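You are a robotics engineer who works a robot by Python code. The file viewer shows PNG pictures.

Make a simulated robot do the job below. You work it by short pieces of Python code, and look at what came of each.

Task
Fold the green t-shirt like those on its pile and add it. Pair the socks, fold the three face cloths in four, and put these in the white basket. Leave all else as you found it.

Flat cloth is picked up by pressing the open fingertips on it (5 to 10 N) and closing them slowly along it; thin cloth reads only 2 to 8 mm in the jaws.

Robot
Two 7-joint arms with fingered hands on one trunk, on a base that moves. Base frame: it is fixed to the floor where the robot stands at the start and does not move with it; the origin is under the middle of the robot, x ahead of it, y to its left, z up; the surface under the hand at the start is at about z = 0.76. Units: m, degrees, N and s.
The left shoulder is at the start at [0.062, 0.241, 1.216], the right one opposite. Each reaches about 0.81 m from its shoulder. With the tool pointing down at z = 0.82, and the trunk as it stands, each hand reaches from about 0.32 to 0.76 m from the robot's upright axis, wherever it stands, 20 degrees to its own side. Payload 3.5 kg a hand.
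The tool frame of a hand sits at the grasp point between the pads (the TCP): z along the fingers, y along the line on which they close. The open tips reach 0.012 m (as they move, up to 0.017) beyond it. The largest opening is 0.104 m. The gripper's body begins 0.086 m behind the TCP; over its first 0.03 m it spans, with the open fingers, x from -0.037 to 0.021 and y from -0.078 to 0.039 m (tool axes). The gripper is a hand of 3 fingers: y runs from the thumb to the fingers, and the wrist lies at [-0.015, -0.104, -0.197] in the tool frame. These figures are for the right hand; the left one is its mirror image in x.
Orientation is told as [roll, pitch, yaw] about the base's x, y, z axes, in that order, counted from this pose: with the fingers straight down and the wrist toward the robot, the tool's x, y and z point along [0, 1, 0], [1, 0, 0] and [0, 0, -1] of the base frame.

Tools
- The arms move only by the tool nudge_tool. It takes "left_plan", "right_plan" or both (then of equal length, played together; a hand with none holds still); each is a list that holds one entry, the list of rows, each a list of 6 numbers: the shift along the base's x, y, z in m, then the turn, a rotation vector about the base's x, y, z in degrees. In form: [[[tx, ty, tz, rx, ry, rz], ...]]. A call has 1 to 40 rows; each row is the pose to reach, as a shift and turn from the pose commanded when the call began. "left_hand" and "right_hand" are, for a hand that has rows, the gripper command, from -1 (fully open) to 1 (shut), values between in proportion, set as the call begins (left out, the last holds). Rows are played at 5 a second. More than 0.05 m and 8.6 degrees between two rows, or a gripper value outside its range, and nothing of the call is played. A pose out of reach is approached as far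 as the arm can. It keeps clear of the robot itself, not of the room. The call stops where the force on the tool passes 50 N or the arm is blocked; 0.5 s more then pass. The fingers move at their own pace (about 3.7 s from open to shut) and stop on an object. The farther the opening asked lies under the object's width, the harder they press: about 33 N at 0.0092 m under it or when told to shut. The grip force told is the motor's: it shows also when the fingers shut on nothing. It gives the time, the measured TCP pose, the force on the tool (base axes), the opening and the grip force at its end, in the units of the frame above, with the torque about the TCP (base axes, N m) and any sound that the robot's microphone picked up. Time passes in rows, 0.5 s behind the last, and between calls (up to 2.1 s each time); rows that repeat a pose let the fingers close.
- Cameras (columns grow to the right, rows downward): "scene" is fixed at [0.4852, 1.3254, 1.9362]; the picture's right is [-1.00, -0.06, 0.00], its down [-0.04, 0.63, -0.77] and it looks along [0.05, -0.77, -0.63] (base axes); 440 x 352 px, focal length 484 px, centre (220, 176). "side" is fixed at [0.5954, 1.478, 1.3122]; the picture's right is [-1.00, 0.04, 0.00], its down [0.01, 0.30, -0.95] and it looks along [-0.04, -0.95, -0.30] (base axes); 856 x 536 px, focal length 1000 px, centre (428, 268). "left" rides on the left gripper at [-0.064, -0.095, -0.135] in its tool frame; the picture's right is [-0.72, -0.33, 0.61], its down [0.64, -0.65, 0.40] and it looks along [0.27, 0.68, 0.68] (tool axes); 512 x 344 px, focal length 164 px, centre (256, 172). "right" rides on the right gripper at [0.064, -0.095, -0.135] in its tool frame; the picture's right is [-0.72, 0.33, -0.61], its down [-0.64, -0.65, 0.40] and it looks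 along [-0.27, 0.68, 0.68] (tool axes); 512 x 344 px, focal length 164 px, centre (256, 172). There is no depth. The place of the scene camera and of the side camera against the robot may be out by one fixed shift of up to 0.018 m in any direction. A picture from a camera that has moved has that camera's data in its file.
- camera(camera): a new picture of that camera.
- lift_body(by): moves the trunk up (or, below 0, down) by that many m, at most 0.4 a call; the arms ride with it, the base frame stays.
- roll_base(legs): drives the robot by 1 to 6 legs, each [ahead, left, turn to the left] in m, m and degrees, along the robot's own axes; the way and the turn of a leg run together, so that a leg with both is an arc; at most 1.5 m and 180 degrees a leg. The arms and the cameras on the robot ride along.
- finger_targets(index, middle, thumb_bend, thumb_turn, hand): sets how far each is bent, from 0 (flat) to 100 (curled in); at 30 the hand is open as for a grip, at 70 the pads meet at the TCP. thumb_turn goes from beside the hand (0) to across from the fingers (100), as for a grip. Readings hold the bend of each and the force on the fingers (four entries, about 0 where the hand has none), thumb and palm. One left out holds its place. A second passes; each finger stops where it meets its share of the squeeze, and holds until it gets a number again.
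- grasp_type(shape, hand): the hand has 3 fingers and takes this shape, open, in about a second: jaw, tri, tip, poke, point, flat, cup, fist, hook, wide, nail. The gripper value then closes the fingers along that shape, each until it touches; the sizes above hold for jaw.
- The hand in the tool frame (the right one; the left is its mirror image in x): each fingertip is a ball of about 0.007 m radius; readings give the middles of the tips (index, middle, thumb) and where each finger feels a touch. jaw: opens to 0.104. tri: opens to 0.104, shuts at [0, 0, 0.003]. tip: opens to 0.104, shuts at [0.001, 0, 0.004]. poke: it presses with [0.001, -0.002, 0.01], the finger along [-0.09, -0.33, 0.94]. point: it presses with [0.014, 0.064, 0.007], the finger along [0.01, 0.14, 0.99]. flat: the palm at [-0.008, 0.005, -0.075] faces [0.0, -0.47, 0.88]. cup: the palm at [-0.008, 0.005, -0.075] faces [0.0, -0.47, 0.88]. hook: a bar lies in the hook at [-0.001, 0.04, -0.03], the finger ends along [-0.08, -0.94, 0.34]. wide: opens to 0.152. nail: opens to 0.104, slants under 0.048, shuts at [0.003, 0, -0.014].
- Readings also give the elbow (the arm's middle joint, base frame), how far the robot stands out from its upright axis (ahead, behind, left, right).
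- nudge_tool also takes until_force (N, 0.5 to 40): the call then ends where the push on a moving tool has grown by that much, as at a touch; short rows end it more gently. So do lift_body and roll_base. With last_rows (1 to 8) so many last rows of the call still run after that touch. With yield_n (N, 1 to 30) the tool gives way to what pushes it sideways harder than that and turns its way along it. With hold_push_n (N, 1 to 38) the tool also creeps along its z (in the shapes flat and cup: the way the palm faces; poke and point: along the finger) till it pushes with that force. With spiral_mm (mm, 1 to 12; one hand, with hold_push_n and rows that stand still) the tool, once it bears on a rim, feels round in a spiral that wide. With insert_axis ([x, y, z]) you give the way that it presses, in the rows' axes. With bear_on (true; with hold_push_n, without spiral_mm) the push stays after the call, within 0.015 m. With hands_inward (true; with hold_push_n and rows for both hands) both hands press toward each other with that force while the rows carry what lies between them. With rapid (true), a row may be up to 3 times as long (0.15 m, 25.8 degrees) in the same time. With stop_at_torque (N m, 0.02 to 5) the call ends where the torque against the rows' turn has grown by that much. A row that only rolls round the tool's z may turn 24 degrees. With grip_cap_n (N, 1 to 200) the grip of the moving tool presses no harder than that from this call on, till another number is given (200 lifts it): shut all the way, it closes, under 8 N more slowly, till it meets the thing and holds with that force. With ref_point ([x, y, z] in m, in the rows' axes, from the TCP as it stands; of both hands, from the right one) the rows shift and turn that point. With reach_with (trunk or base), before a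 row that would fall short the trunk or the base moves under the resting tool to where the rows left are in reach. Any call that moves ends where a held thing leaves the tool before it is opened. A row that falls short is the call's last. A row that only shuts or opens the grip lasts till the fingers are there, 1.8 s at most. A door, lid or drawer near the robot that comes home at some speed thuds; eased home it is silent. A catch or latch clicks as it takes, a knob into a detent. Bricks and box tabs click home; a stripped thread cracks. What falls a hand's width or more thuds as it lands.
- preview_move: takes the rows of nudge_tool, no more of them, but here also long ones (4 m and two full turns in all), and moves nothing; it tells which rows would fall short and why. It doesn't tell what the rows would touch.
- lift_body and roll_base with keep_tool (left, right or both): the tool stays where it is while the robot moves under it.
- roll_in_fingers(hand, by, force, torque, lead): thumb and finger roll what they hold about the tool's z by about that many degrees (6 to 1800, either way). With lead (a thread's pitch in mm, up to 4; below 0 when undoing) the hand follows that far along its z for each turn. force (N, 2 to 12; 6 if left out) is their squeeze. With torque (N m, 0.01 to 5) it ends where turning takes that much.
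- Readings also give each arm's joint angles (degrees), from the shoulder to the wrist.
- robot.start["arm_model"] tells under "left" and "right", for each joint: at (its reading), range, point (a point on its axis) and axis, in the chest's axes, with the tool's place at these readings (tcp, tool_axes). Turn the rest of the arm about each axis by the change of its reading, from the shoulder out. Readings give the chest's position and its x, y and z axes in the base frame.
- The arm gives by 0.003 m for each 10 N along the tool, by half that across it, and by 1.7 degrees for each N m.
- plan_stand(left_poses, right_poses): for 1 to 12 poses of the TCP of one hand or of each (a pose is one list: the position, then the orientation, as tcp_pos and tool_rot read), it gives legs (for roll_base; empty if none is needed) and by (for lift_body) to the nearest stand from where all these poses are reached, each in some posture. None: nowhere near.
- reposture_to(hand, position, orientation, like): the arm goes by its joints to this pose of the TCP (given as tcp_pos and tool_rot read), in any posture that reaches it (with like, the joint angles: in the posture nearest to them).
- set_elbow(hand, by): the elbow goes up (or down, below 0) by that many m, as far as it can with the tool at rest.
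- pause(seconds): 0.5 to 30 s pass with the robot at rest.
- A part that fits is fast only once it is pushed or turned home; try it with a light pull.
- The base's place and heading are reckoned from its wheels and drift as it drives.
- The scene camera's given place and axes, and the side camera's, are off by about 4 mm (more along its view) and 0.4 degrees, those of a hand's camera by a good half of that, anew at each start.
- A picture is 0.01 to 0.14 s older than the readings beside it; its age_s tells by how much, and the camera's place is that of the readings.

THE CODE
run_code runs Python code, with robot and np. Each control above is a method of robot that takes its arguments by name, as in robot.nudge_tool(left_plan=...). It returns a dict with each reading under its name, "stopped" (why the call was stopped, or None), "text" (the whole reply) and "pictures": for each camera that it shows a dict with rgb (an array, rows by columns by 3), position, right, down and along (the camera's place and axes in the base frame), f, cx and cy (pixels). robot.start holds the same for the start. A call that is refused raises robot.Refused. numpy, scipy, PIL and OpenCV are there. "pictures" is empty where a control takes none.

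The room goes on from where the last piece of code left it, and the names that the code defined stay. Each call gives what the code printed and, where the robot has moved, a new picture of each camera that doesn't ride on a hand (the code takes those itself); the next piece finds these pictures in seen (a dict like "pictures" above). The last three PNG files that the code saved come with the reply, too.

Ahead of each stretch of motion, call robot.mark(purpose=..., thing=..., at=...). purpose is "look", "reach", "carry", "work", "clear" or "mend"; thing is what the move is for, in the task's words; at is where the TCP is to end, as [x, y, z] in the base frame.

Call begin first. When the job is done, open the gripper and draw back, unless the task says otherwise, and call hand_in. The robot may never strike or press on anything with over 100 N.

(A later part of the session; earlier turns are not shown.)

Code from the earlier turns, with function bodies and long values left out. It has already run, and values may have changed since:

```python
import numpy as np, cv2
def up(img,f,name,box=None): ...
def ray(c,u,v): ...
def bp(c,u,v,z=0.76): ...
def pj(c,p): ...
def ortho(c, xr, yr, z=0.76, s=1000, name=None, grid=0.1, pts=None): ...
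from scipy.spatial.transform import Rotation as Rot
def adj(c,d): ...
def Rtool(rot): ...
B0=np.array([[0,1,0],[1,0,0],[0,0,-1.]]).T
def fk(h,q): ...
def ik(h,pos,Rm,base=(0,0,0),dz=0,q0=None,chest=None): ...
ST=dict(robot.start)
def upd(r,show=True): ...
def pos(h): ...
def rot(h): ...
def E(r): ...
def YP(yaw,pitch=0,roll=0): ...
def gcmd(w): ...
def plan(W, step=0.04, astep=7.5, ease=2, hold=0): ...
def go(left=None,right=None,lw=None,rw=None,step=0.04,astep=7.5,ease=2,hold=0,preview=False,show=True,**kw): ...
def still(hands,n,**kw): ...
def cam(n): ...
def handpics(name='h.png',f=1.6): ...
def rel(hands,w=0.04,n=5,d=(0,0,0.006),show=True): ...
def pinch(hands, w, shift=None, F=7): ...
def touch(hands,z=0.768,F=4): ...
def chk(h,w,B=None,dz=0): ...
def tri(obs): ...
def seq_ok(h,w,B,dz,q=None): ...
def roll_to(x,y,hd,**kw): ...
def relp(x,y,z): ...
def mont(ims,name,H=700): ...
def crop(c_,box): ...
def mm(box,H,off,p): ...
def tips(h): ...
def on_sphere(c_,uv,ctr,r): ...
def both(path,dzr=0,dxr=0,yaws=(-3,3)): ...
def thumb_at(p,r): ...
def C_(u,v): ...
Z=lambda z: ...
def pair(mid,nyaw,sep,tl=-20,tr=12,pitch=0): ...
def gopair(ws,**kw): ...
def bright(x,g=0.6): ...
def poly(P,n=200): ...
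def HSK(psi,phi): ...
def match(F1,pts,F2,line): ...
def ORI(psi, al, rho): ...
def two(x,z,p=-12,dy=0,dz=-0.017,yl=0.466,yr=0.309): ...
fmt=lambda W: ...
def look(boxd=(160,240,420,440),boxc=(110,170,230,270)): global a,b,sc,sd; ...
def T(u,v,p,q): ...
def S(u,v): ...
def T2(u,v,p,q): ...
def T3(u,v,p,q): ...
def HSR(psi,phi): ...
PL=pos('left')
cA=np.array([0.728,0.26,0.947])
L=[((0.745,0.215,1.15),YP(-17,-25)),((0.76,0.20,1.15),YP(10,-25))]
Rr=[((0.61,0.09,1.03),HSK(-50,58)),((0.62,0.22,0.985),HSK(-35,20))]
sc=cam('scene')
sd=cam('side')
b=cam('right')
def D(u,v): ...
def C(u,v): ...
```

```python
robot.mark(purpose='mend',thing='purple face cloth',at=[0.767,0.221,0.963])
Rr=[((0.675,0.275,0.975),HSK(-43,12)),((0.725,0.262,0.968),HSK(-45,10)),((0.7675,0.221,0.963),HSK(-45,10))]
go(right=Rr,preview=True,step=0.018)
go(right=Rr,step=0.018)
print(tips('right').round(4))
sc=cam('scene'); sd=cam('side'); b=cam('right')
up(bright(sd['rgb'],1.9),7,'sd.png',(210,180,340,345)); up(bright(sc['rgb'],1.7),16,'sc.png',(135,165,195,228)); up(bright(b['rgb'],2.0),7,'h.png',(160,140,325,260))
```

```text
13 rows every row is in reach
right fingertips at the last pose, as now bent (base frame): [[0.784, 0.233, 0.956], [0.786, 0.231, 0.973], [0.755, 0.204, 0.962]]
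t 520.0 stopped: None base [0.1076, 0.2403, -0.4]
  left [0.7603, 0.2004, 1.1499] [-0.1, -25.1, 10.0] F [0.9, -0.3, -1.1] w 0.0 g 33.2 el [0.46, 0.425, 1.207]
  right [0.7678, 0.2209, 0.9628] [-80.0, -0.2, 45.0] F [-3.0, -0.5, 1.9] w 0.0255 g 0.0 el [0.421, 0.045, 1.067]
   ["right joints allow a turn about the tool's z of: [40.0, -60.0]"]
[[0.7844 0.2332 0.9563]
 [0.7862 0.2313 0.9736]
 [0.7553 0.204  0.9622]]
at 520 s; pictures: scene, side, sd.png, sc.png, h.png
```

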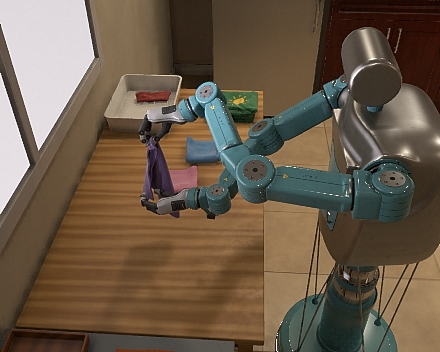

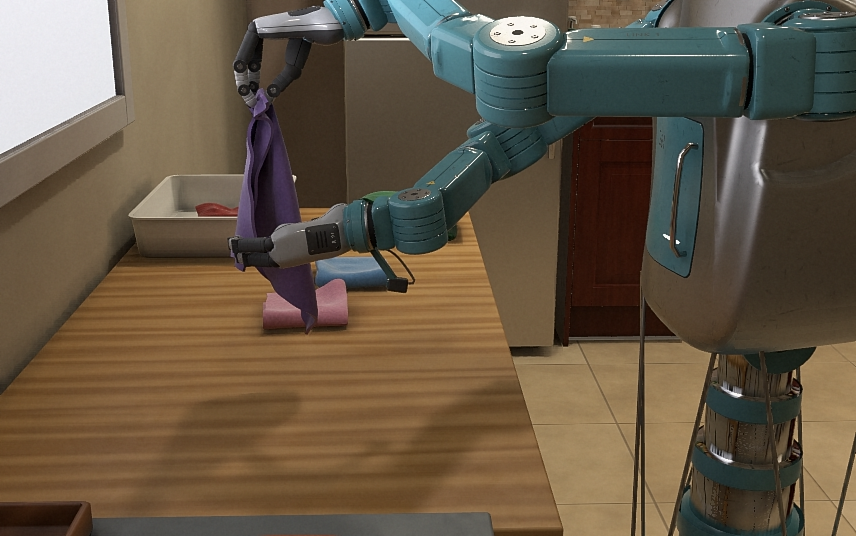

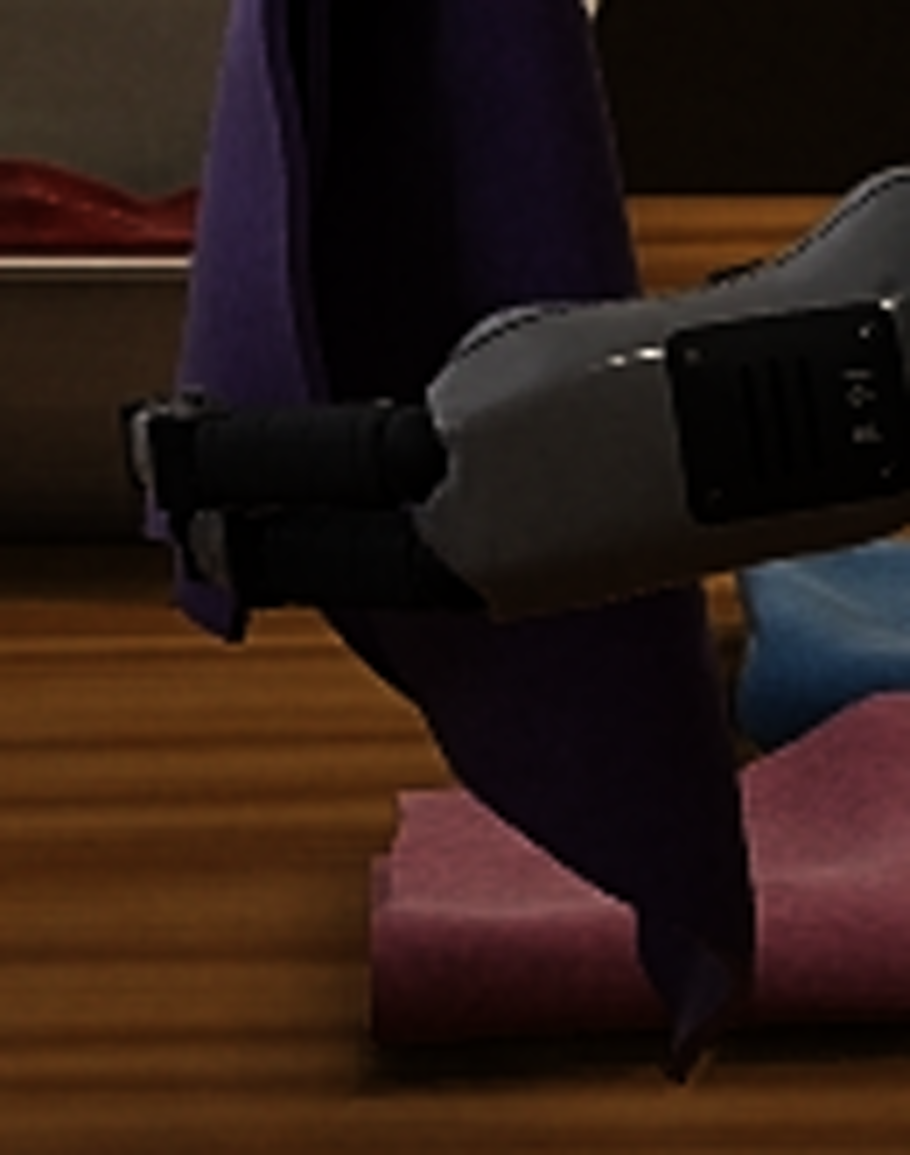

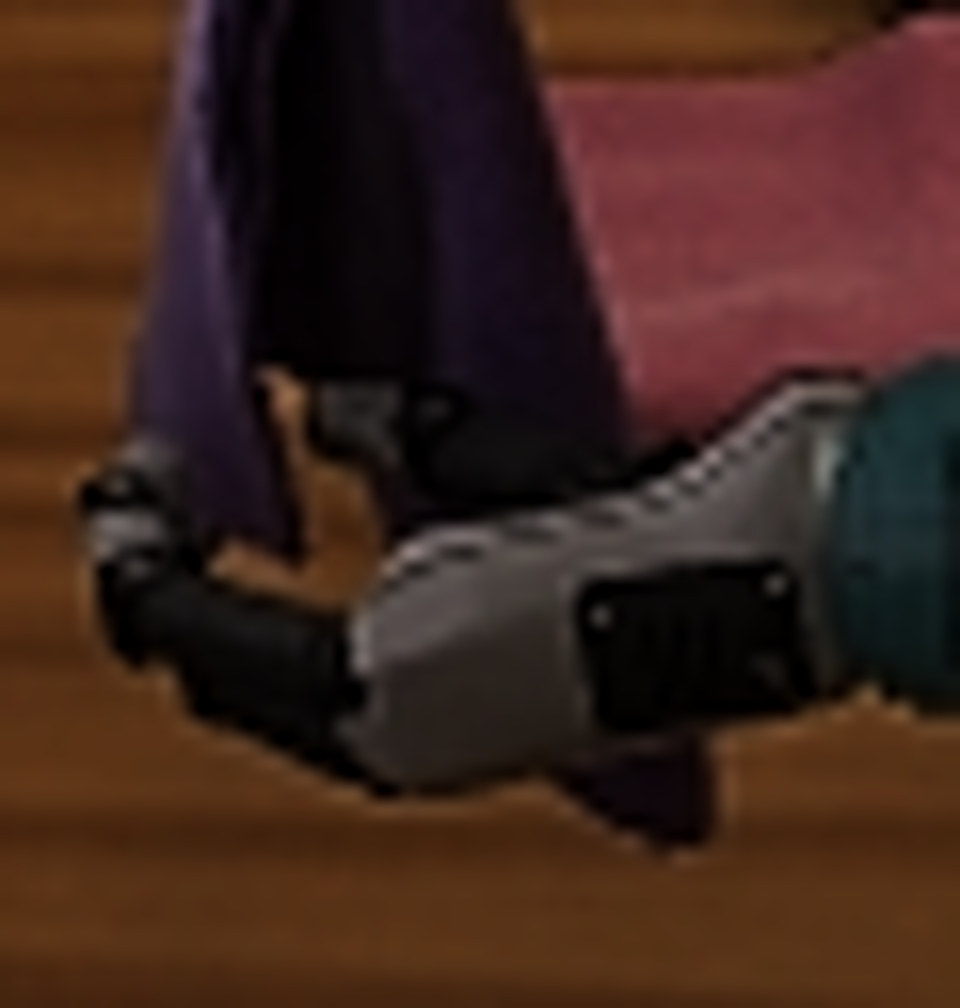

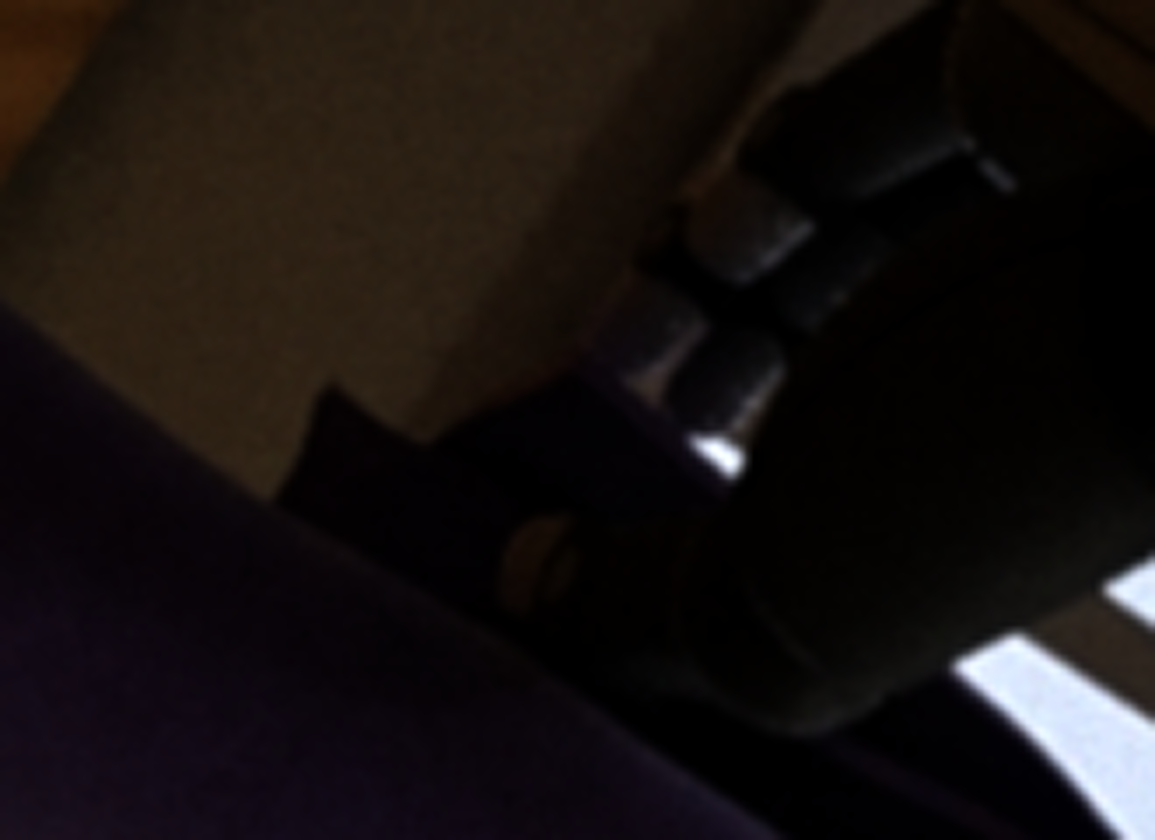

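```python
go(right=[((0.770,0.2185,0.963),None)],step=0.002,ease=0,right_hand=1)
still(['right'],2,right_hand=1)
go(right=[((0.74,0.25,0.975),HSK(-45,22)),((0.705,0.275,1.0),HSK(-45,42))],step=0.014,astep=5)
look((200,40,480,440),(130,130,240,280))
up(bright(sd['rgb'],1.6),3,'sd.png',(190,60,480,380))
```

```text
t 521.9 stopped: None base [0.1076, 0.2403, -0.4]
  left [0.7601, 0.2004, 1.1501] [-0.1, -25.1, 10.0] F [1.2, -0.4, -1.2] w 0.0 g 33.1 el [0.46, 0.425, 1.207]
  right [0.7696, 0.2191, 0.9628] [-80.0, -0.2, 45.0] F [-3.5, -1.1, 2.9] w 0.0098 g 0.0 el [0.421, 0.044, 1.067]
   ["right joints allow a turn about the tool's z of: [40.0, -60.0]"]
t 522.8 stopped: None base [0.1076, 0.2403, -0.4]
  left [0.7601, 0.2003, 1.1501] [-0.1, -25.1, 10.0] F [1.1, -0.2, -0.9] w 0.0 g 33.2 el [0.46, 0.424, 1.207]
  right [0.7696, 0.2188, 0.9628] [-80.0, -0.2, 45.0] F [-3.4, -1.1, 2.6] w 0.0 g 32.7 el [0.421, 0.044, 1.067]
   ["right joints allow a turn about the tool's z of: [40.0, -60.0]"]
t 525.1 stopped: None base [0.1076, 0.2403, -0.4]
  left [0.7602, 0.2004, 1.15] [-0.1, -25.1, 10.0] F [0.9, -0.3, -0.5] w 0.0 g 32.7 el [0.46, 0.425, 1.207]
  right [0.7051, 0.2752, 1.0001] [-48.1, 0.3, 45.0] F [-2.3, -0.8, 2.1] w 0.0 g 33.2 el [0.448, 0.033, 1.122]
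   ["right joints allow a turn about the tool's z of: [70.0, -40.0]"]
at 526 s; pictures: scene, side, sc.png, h.png, sd.png
```

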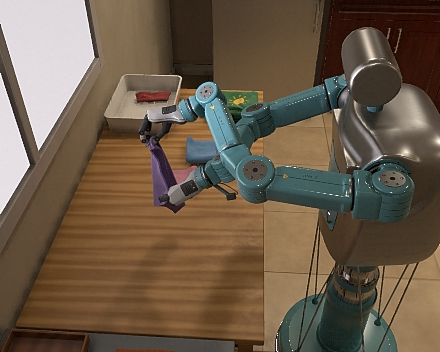

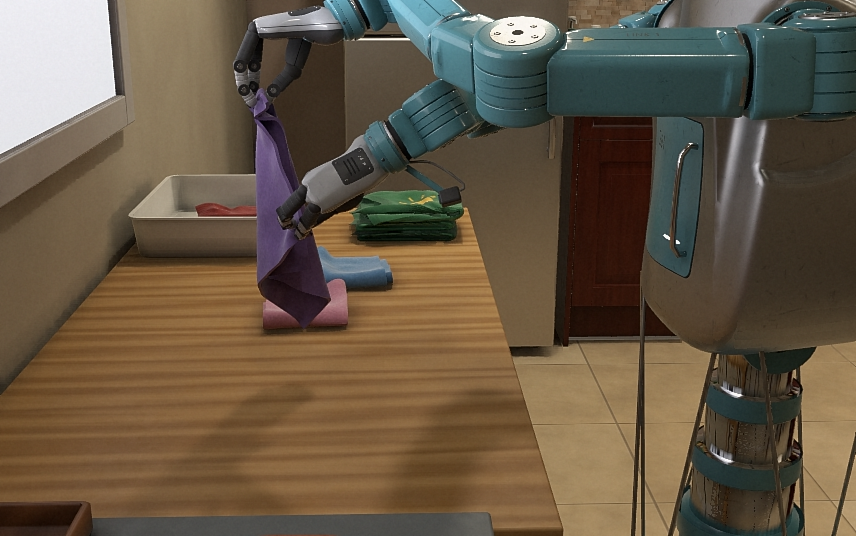

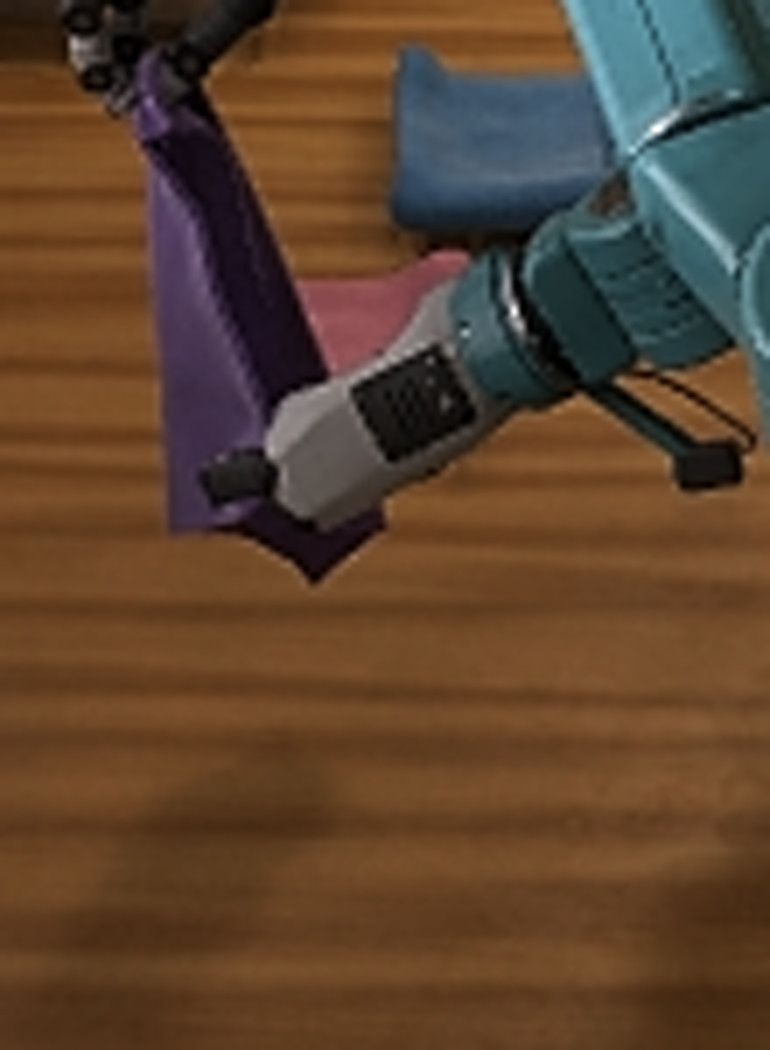

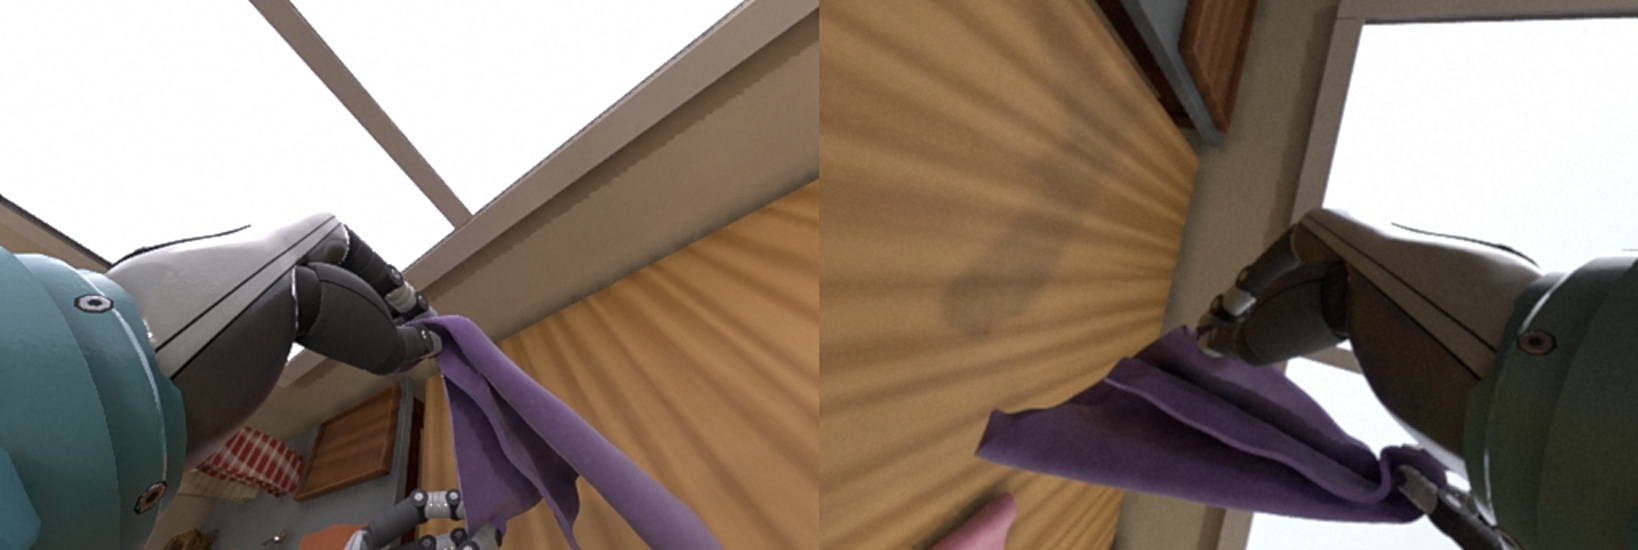

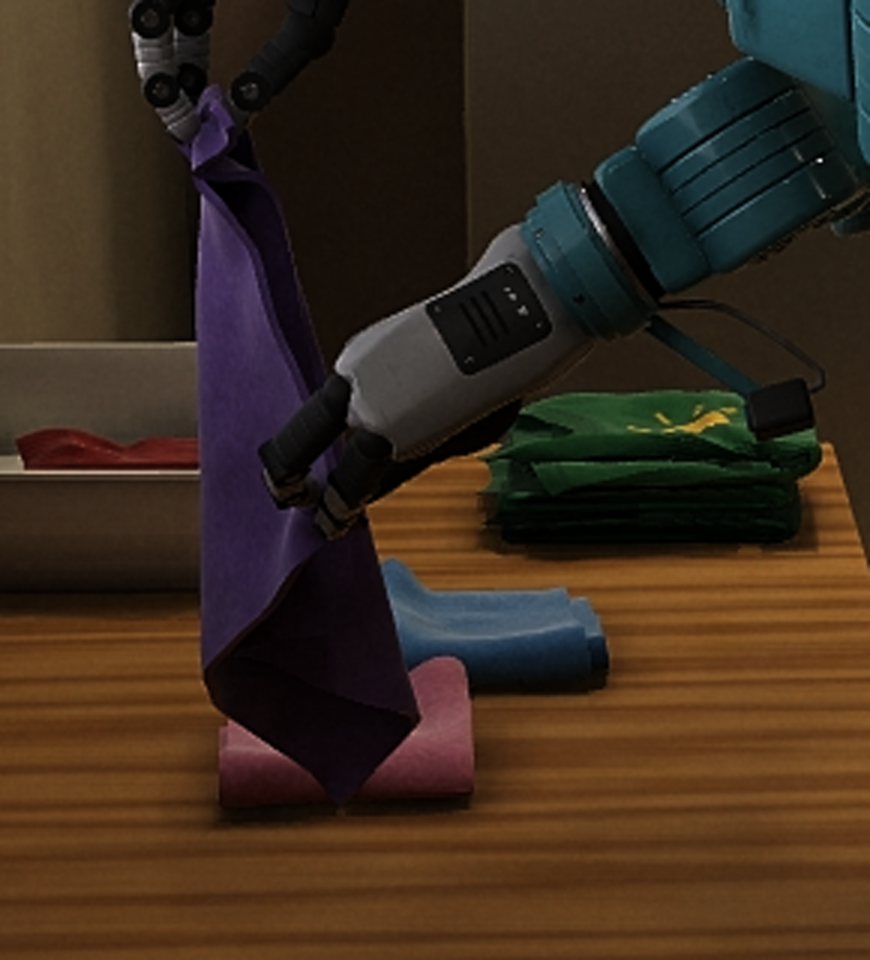

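```python
L=[((0.80,0.24,1.135),YP(0,-20)),((0.815,0.29,1.10),YP(-12,-15)),((0.80,0.335,1.06),YP(-25,-10))]
Rr=[((0.68,0.25,1.02),HSK(-35,55)),((0.665,0.21,1.06),HSK(-25,72)),((0.675,0.19,1.10),HSK(-20,95))]
for l,r_ in zip(L,Rr): print(np.linalg.norm(np.array(l[0])-r_[0]))
go(left=L,right=Rr,preview=True,step=0.02,astep=5)
```

```text
0.1665082580534671
0.17464249196572976
0.19557607215607947
14 rows every row is in reach
left fingertips at the last pose, as now bent (base frame): [[0.8, 0.328, 1.056], [0.808, 0.342, 1.057], [0.791, 0.34, 1.055]]
right fingertips at the last pose, as now bent (base frame): [[0.669, 0.19, 1.098], [0.686, 0.189, 1.095], [0.673, 0.18, 1.096]]
at 528 s; pictures: scene, side
```

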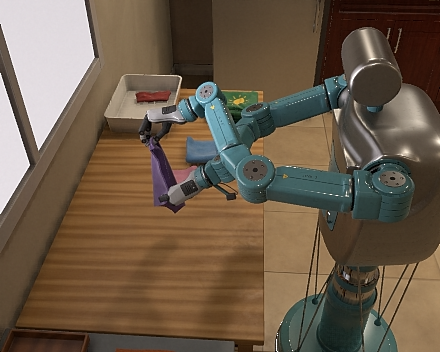

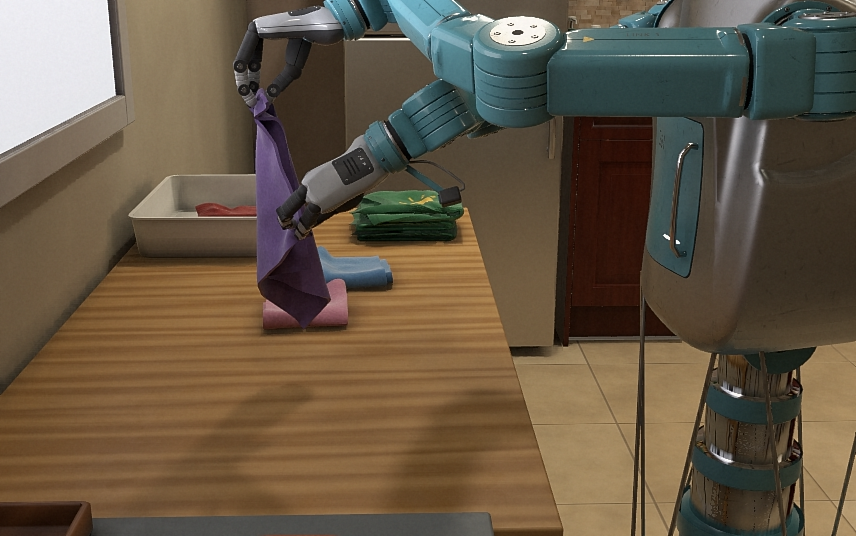

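```python
def armpts(h,p,R,q0):
    M=E(R).as_matrix()@B0; q,e,el=ik(h,np.array(p),M,tuple(ST['robot x, y, heading']),0,q0=q0)
    s=1 if h=='right' else -1
    wr=np.array(p)+M@np.array([-0.015*s,-0.104,-0.197]); kn=np.array(p)+M@np.array([0,0.02,-0.085]); cm=np.array(p)+M@np.array([0.064*s,-0.095,-0.135])
    t=np.linspace(0,1,12)[:,None]
    return np.concatenate([np.array(el)*(1-t)+wr*t, wr*(1-t)+kn*t, kn*(1-t)+np.array(p)*t,[cm]]),q
ql=np.array(ST['left_joint angles'],float); qr=np.array(ST['right_joint angles'],float)
for l,r_ in [((pos('left'),rot('left')),(pos('right'),rot('right')))]+list(zip(L,Rr)):
    A,ql=armpts('left',*l,ql); Bq,qr=armpts('right',*r_,qr)
    D_=np.linalg.norm(A[:,None]-Bq[None],axis=2); i,j=np.unravel_index(D_.argmin(),D_.shape); print(D_.min().round(3),i,j,ql,qr)
```

```text
0.098 5 11 [ 92.  -5. -69.  69.  17. -91.  70.] [ 77.  -1. -79.  81.  12. -84.  16.]
0.123 9 14 [ 91.   3. -65.  65.  26. -77.  56.] [ 76.  11. -70.  96.  29. -80.   8.]
0.069 36 22 [ 87.  12. -61.  65.  39. -67.  37.] [ 77.  19. -56.  95.  57. -80.  -8.]
0.122 36 23 [ 83.  20. -58.  67.  54. -63.  15.] [ 83.  14. -44.  68.  79. -90. -23.]
at 528 s; pictures: none, as the robot has not moved
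```

```python
L=[((0.795,0.235,1.14),YP(-8,-18)),((0.805,0.29,1.105),YP(-28,-10)),((0.79,0.34,1.06),YP(-38,-8))]
Rr=[((0.69,0.24,1.0),HSK(-35,50)),((0.675,0.195,1.03),HSK(-25,72)),((0.68,0.185,1.10),HSK(-20,95))]
ql=np.array(ST['left_joint angles'],float); qr=np.array(ST['right_joint angles'],float)
from scipy.spatial.transform import Slerp
LL=[(pos('left'),rot('left'))]+L; RR=[(pos('right'),rot('right'))]+Rr
for k in range(3):
  for t in (0.33,0.66,1):
    it=lambda W:(np.array(W[k][0])*(1-t)+np.array(W[k+1][0])*t, Slerp([0,1],Rot.concatenate([E(W[k][1]),E(W[k+1][1])]))(t))
    l,r_=it(LL),it(RR)
    A,ql=armpts('left',*l,ql); Bq,qr=armpts('right',*r_,qr)
    D_=np.linalg.norm(A[:,None]-Bq[None],axis=2); i,j=np.unravel_index(D_.argmin(),D_.shape); print(D_.min().round(3),i,j,np.linalg.norm(l[0]-r_[0]).round(3))
go(left=L,right=Rr,preview=True,step=0.02,astep=5)
```

```text
0.11 6 11 0.171
0.133 8 11 0.171
0.143 36 14 0.175
0.111 36 16 0.166
0.107 36 18 0.167
0.125 36 21 0.178
0.119 36 23 0.173
0.132 36 23 0.178
0.161 36 23 0.194
16 rows every row is in reach
left fingertips at the last pose, as now bent (base frame): [[0.788, 0.334, 1.056], [0.8, 0.345, 1.057], [0.782, 0.347, 1.055]]
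right fingertips at the last pose, as now bent (base frame): [[0.674, 0.185, 1.098], [0.691, 0.184, 1.095], [0.678, 0.175, 1.096]]
at 530 s; pictures: scene, side
```

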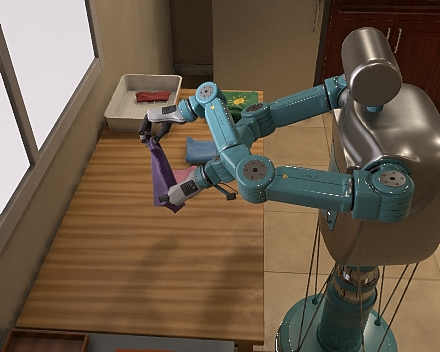

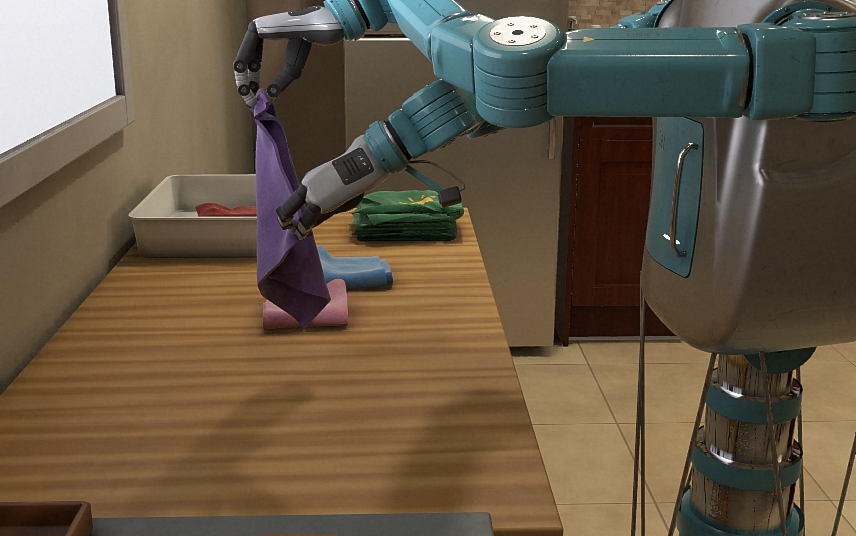

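```python
robot.mark(purpose='mend',thing='purple face cloth',at=[0.68,0.185,1.10])
go(left=L,right=Rr,step=0.02,astep=5)
look((200,40,480,440),(130,130,240,280))
up(bright(sd['rgb'],1.6),3,'sd.png',(170,80,480,420))
```

```text
t 534.1 stopped: None base [0.1076, 0.2403, -0.4]
  left [0.7893, 0.3378, 1.0609] [-0.3, -8.1, -37.8] F [-1.7, -4.4, 1.4] w 0.0 g 33.3 el [0.454, 0.552, 1.169]
  right [0.6795, 0.1862, 1.1] [5.3, -0.4, 69.9] F [2.0, 4.8, -2.9] w 0.0 g 33.3 el [0.457, -0.062, 1.185]
   ["left joints allow a turn about the tool's z of: [30.0, -100.0]", "right joints allow a turn about the tool's z of: [150.0, -30.0]"]
at 535 s; pictures: scene, side, sc.png, h.png, sd.png
```

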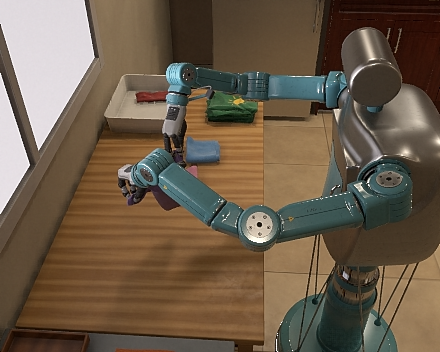

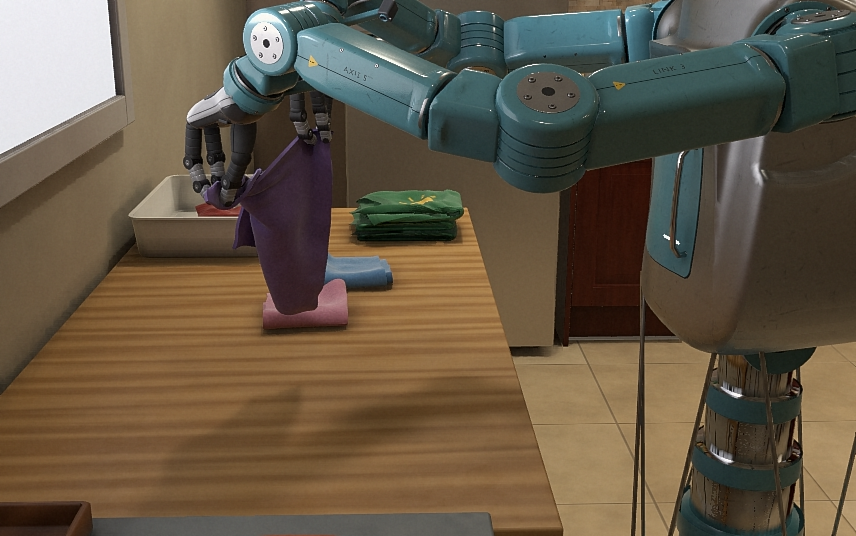

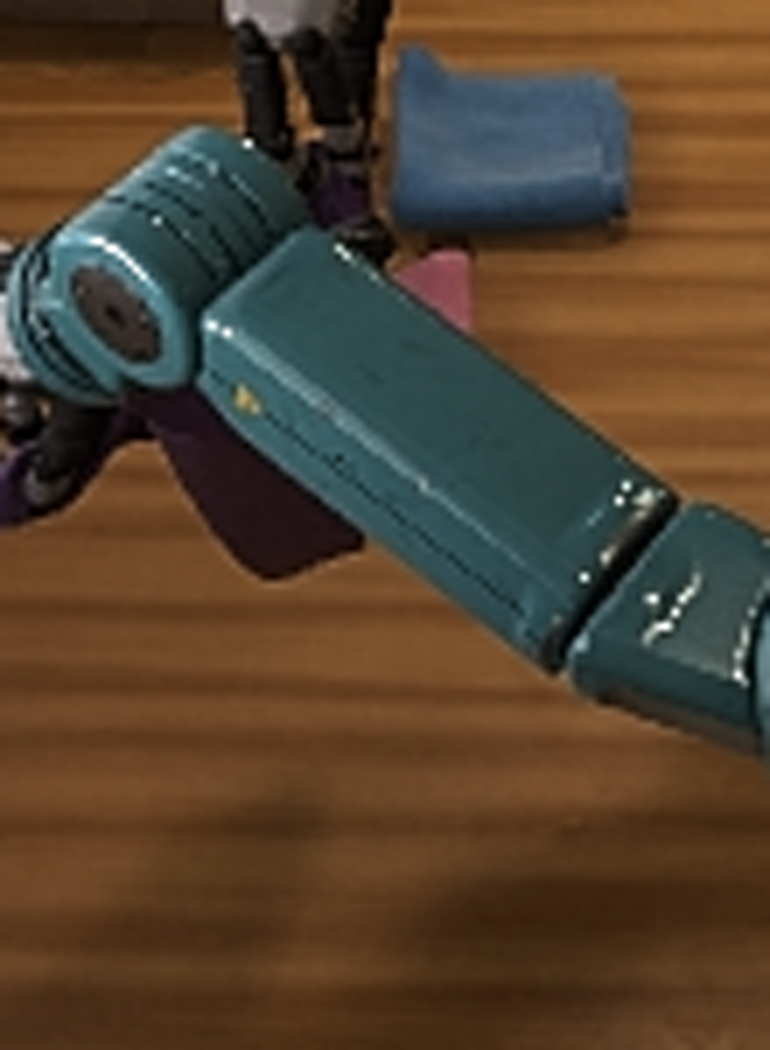

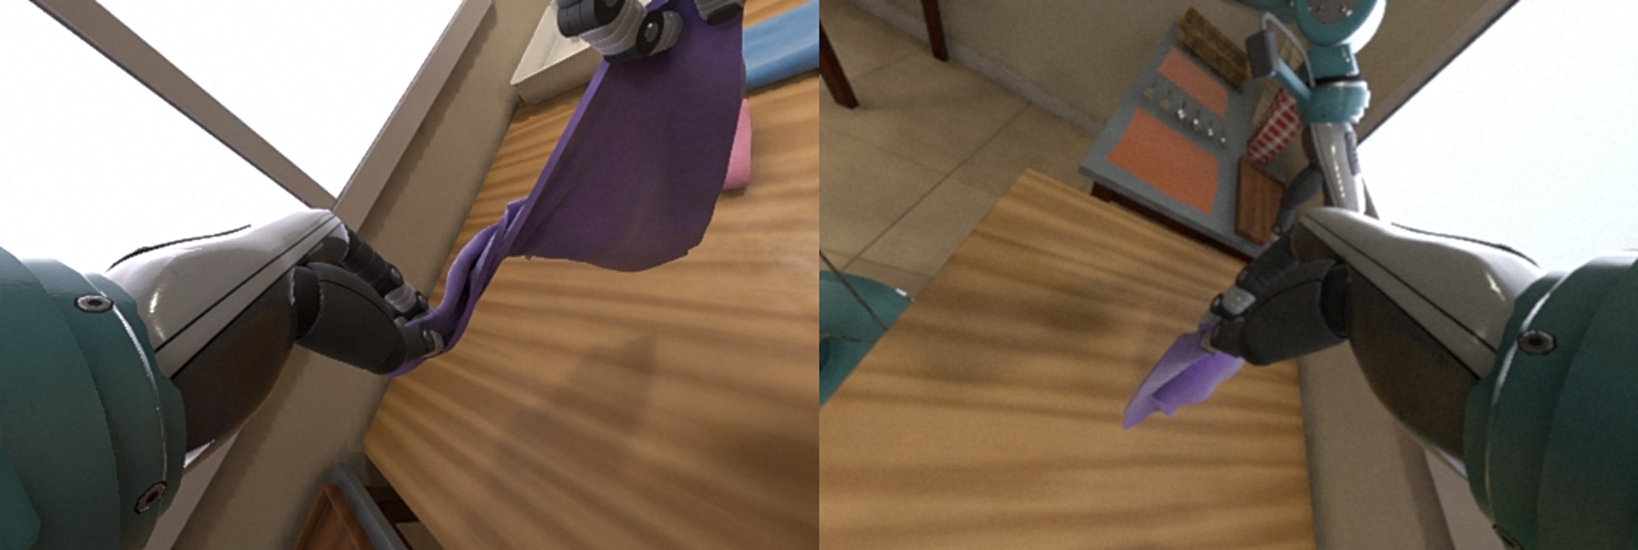

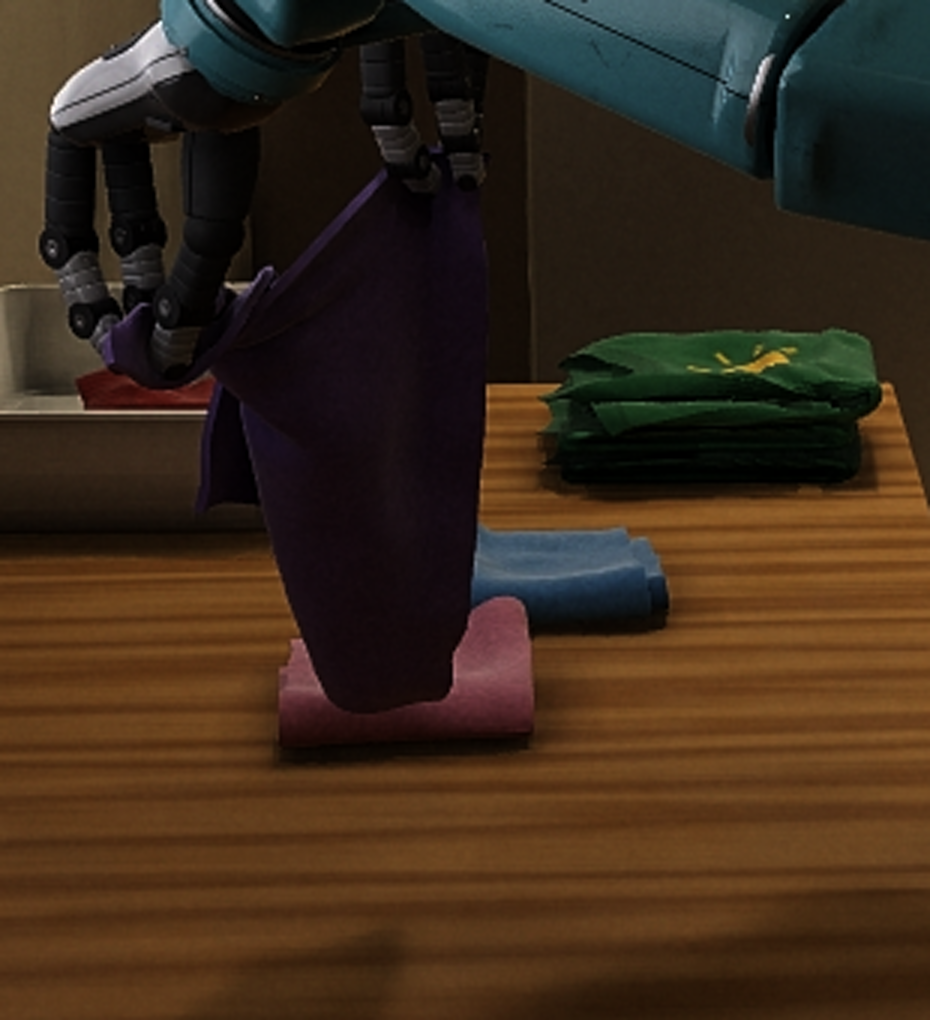

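```python
go(left=[((0.775,0.315,1.035),YP(-38,0)),((0.772,0.315,1.03),YP(-38,5))],right=[((0.685,0.19,1.115),YP(68,0,12)),((0.69,0.19,1.125),YP(66,0,18))],lw=0.045,step=0.007,ease=0,hold=1)
go(left=[((0.76,0.36,1.07),YP(-35,0)),((0.70,0.44,1.04),YP(-25,-8))],right=[((0.70,0.19,1.145),YP(58,-3,28)),((0.72,0.18,1.16),YP(48,-8,35))],step=0.025,hold=2)
look((200,40,480,440),(130,130,240,280))
up(bright(sd['rgb'],1.6),3,'sd.png',(170,60,480,400))
```

```text
t 539.2 stopped: None base [0.1076, 0.2403, -0.4]
  left [0.7725, 0.3169, 1.029] [0.3, 5.2, -38.0] F [1.2, -0.5, 0.6] w 0.0455 g 0.1 el [0.464, 0.498, 1.186]
  right [0.6901, 0.1893, 1.1257] [17.6, 0.2, 65.9] F [0.7, 0.6, -2.3] w 0.0 g 32.7 el [0.464, -0.022, 1.22]
   ["left joints allow a turn about the tool's z of: [10.0, -70.0]", "right joints allow a turn about the tool's z of: [120.0, -10.0]"]
t 541.5 stopped: None base [0.1076, 0.2403, -0.4]
  left [0.7001, 0.4395, 1.0402] [-0.1, -8.0, -25.1] F [0.8, -0.8, 0.4] w 0.0455 g 0.2 el [0.38, 0.676, 1.136]
  right [0.7206, 0.1794, 1.1596] [35.2, -8.1, 48.1] F [1.1, 0.5, -4.2] w 0.0 g 33.3 el [0.463, -0.032, 1.222]
   ["left joints allow a turn about the tool's z of: [90.0, -150.0]", "right joints allow a turn about the tool's z of: [80.0, 0.0]"]
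at 543 s; pictures: scene, side, sc.png, h.png, sd.png
```

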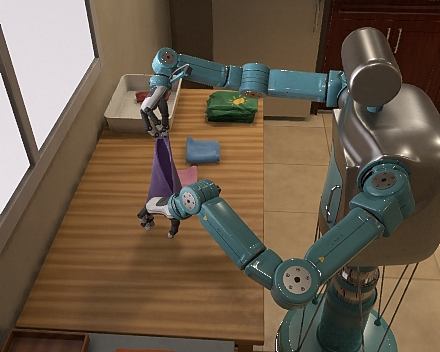

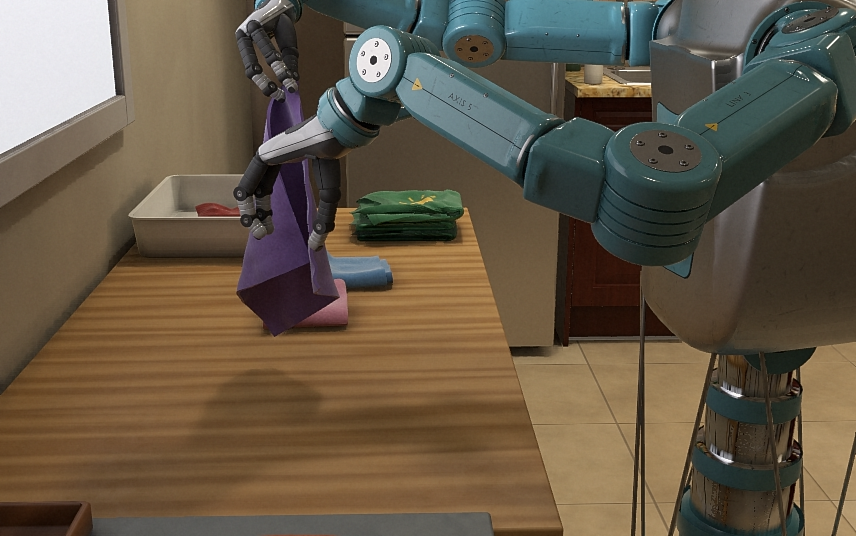

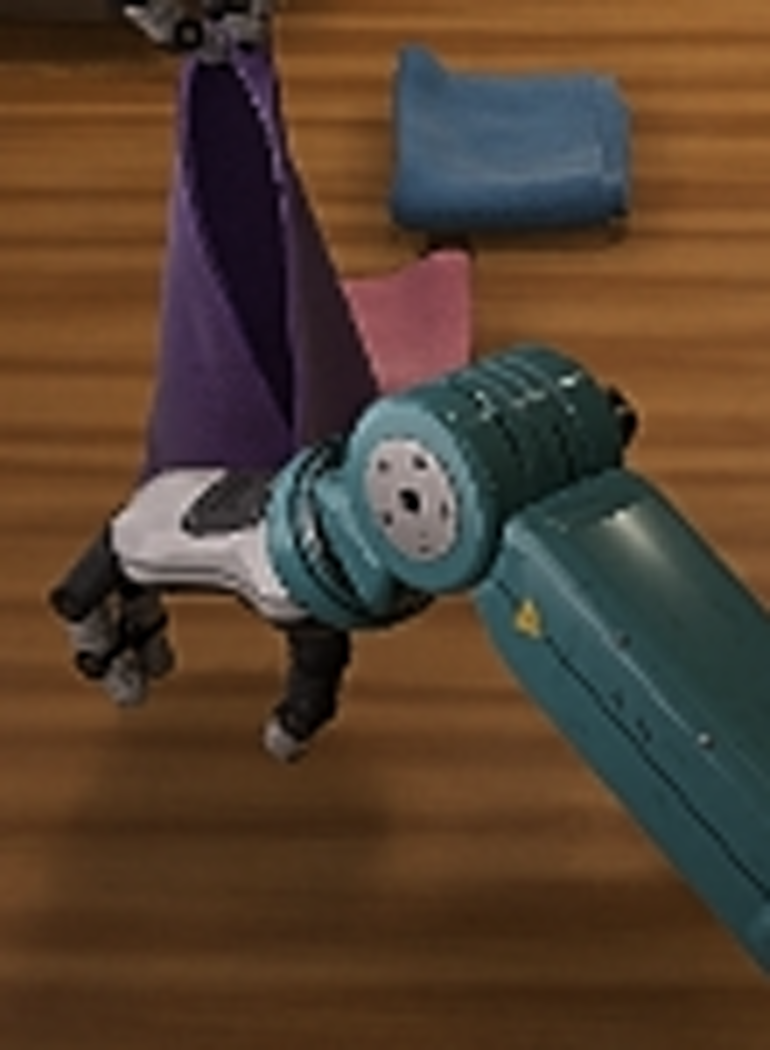

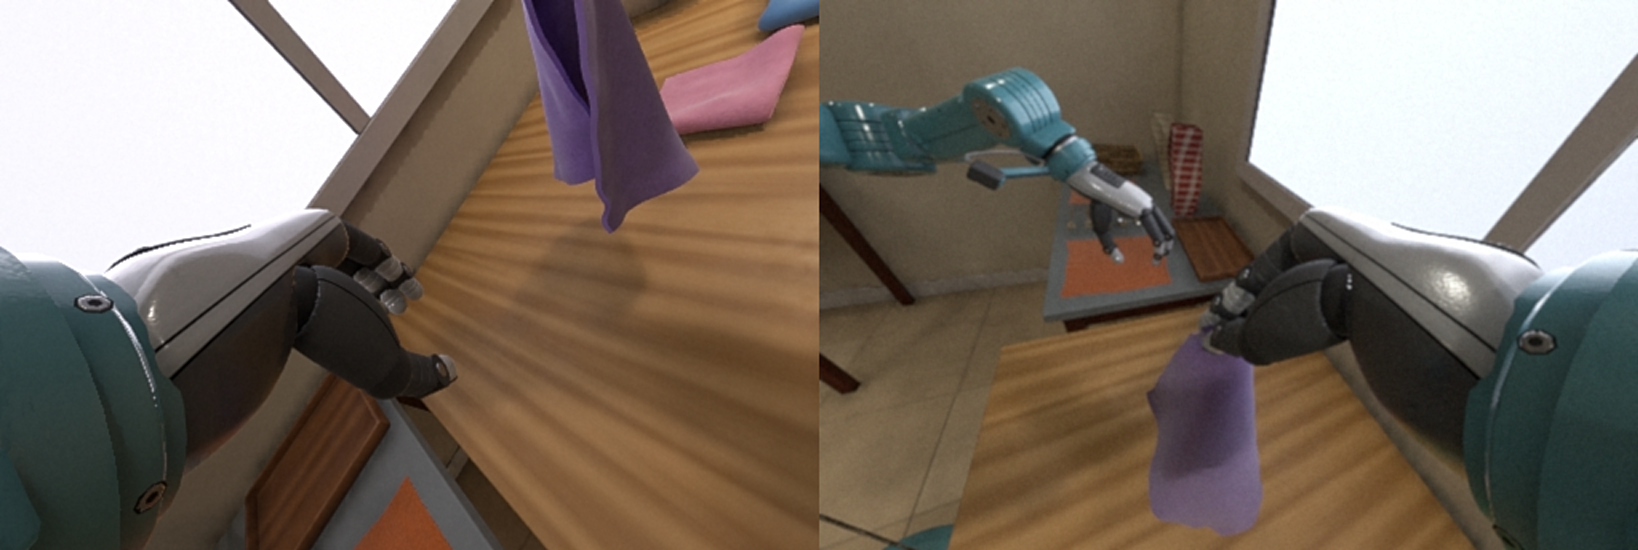

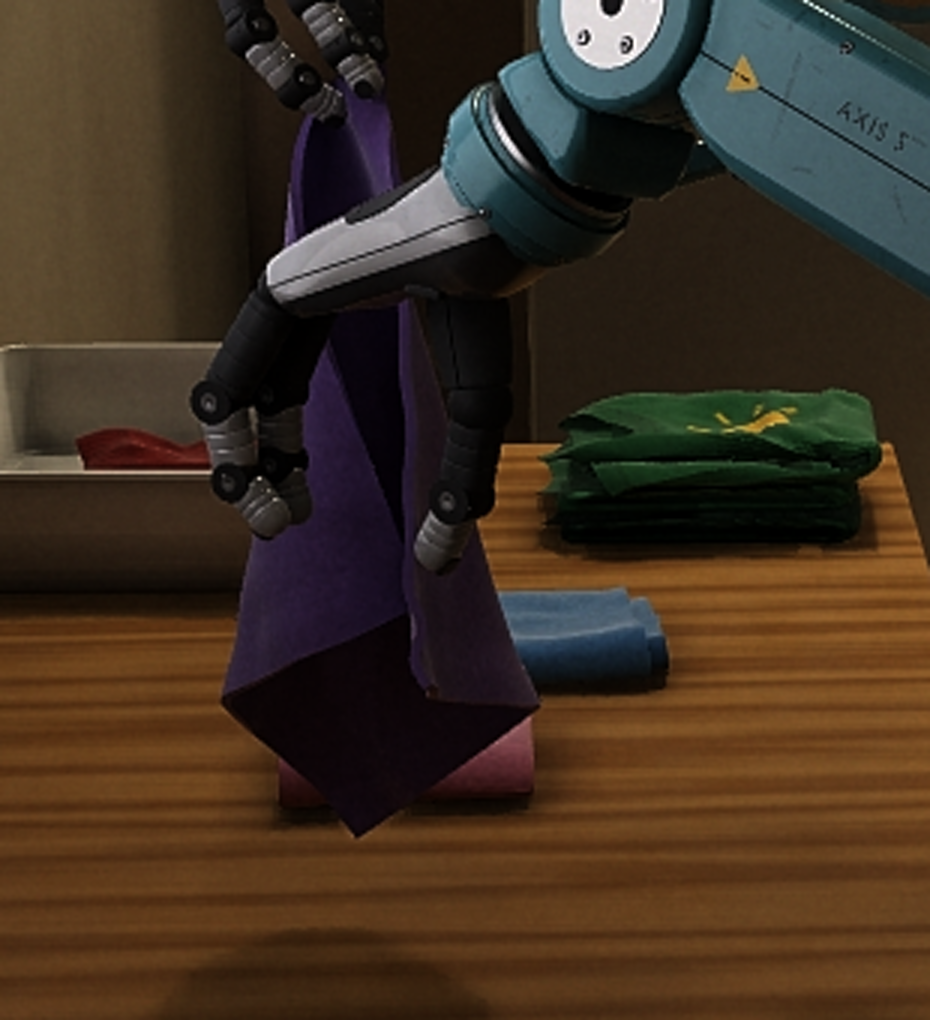

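```python
sd=cam('side'); a=cam('left'); b=cam('right')
up(bright(sd['rgb'],1.9),8,'sd.png',(270,220,360,330)); up(bright(a['rgb'],1.5),8,'h.png',(330,50,450,160))
print('c1',tri([(sd,(170+432/3,60+697/3)),(a,(611/1.6,233/1.6))]), tri([(sd,(170+432/3,60+697/3)),(a,(611/1.6,233/1.6)),(b,(1147/1.6-512,396/1.6))]))
print('side',tri([(sd,(170+540/3,60+706/3)),(a,(699/1.6,171/1.6))]))
```

```text
c1 (array([0.6856, 0.2712, 0.9158]), [np.float64(1.5), np.float64(1.5)]) (array([0.6819, 0.276 , 0.9195]), [np.float64(4.1), np.float64(1.1), np.float64(2.2)])
side (array([0.6519, 0.1723, 0.8811]), [np.float64(4.8), np.float64(5.6)])
at 545 s; pictures: sd.png, h.png
```

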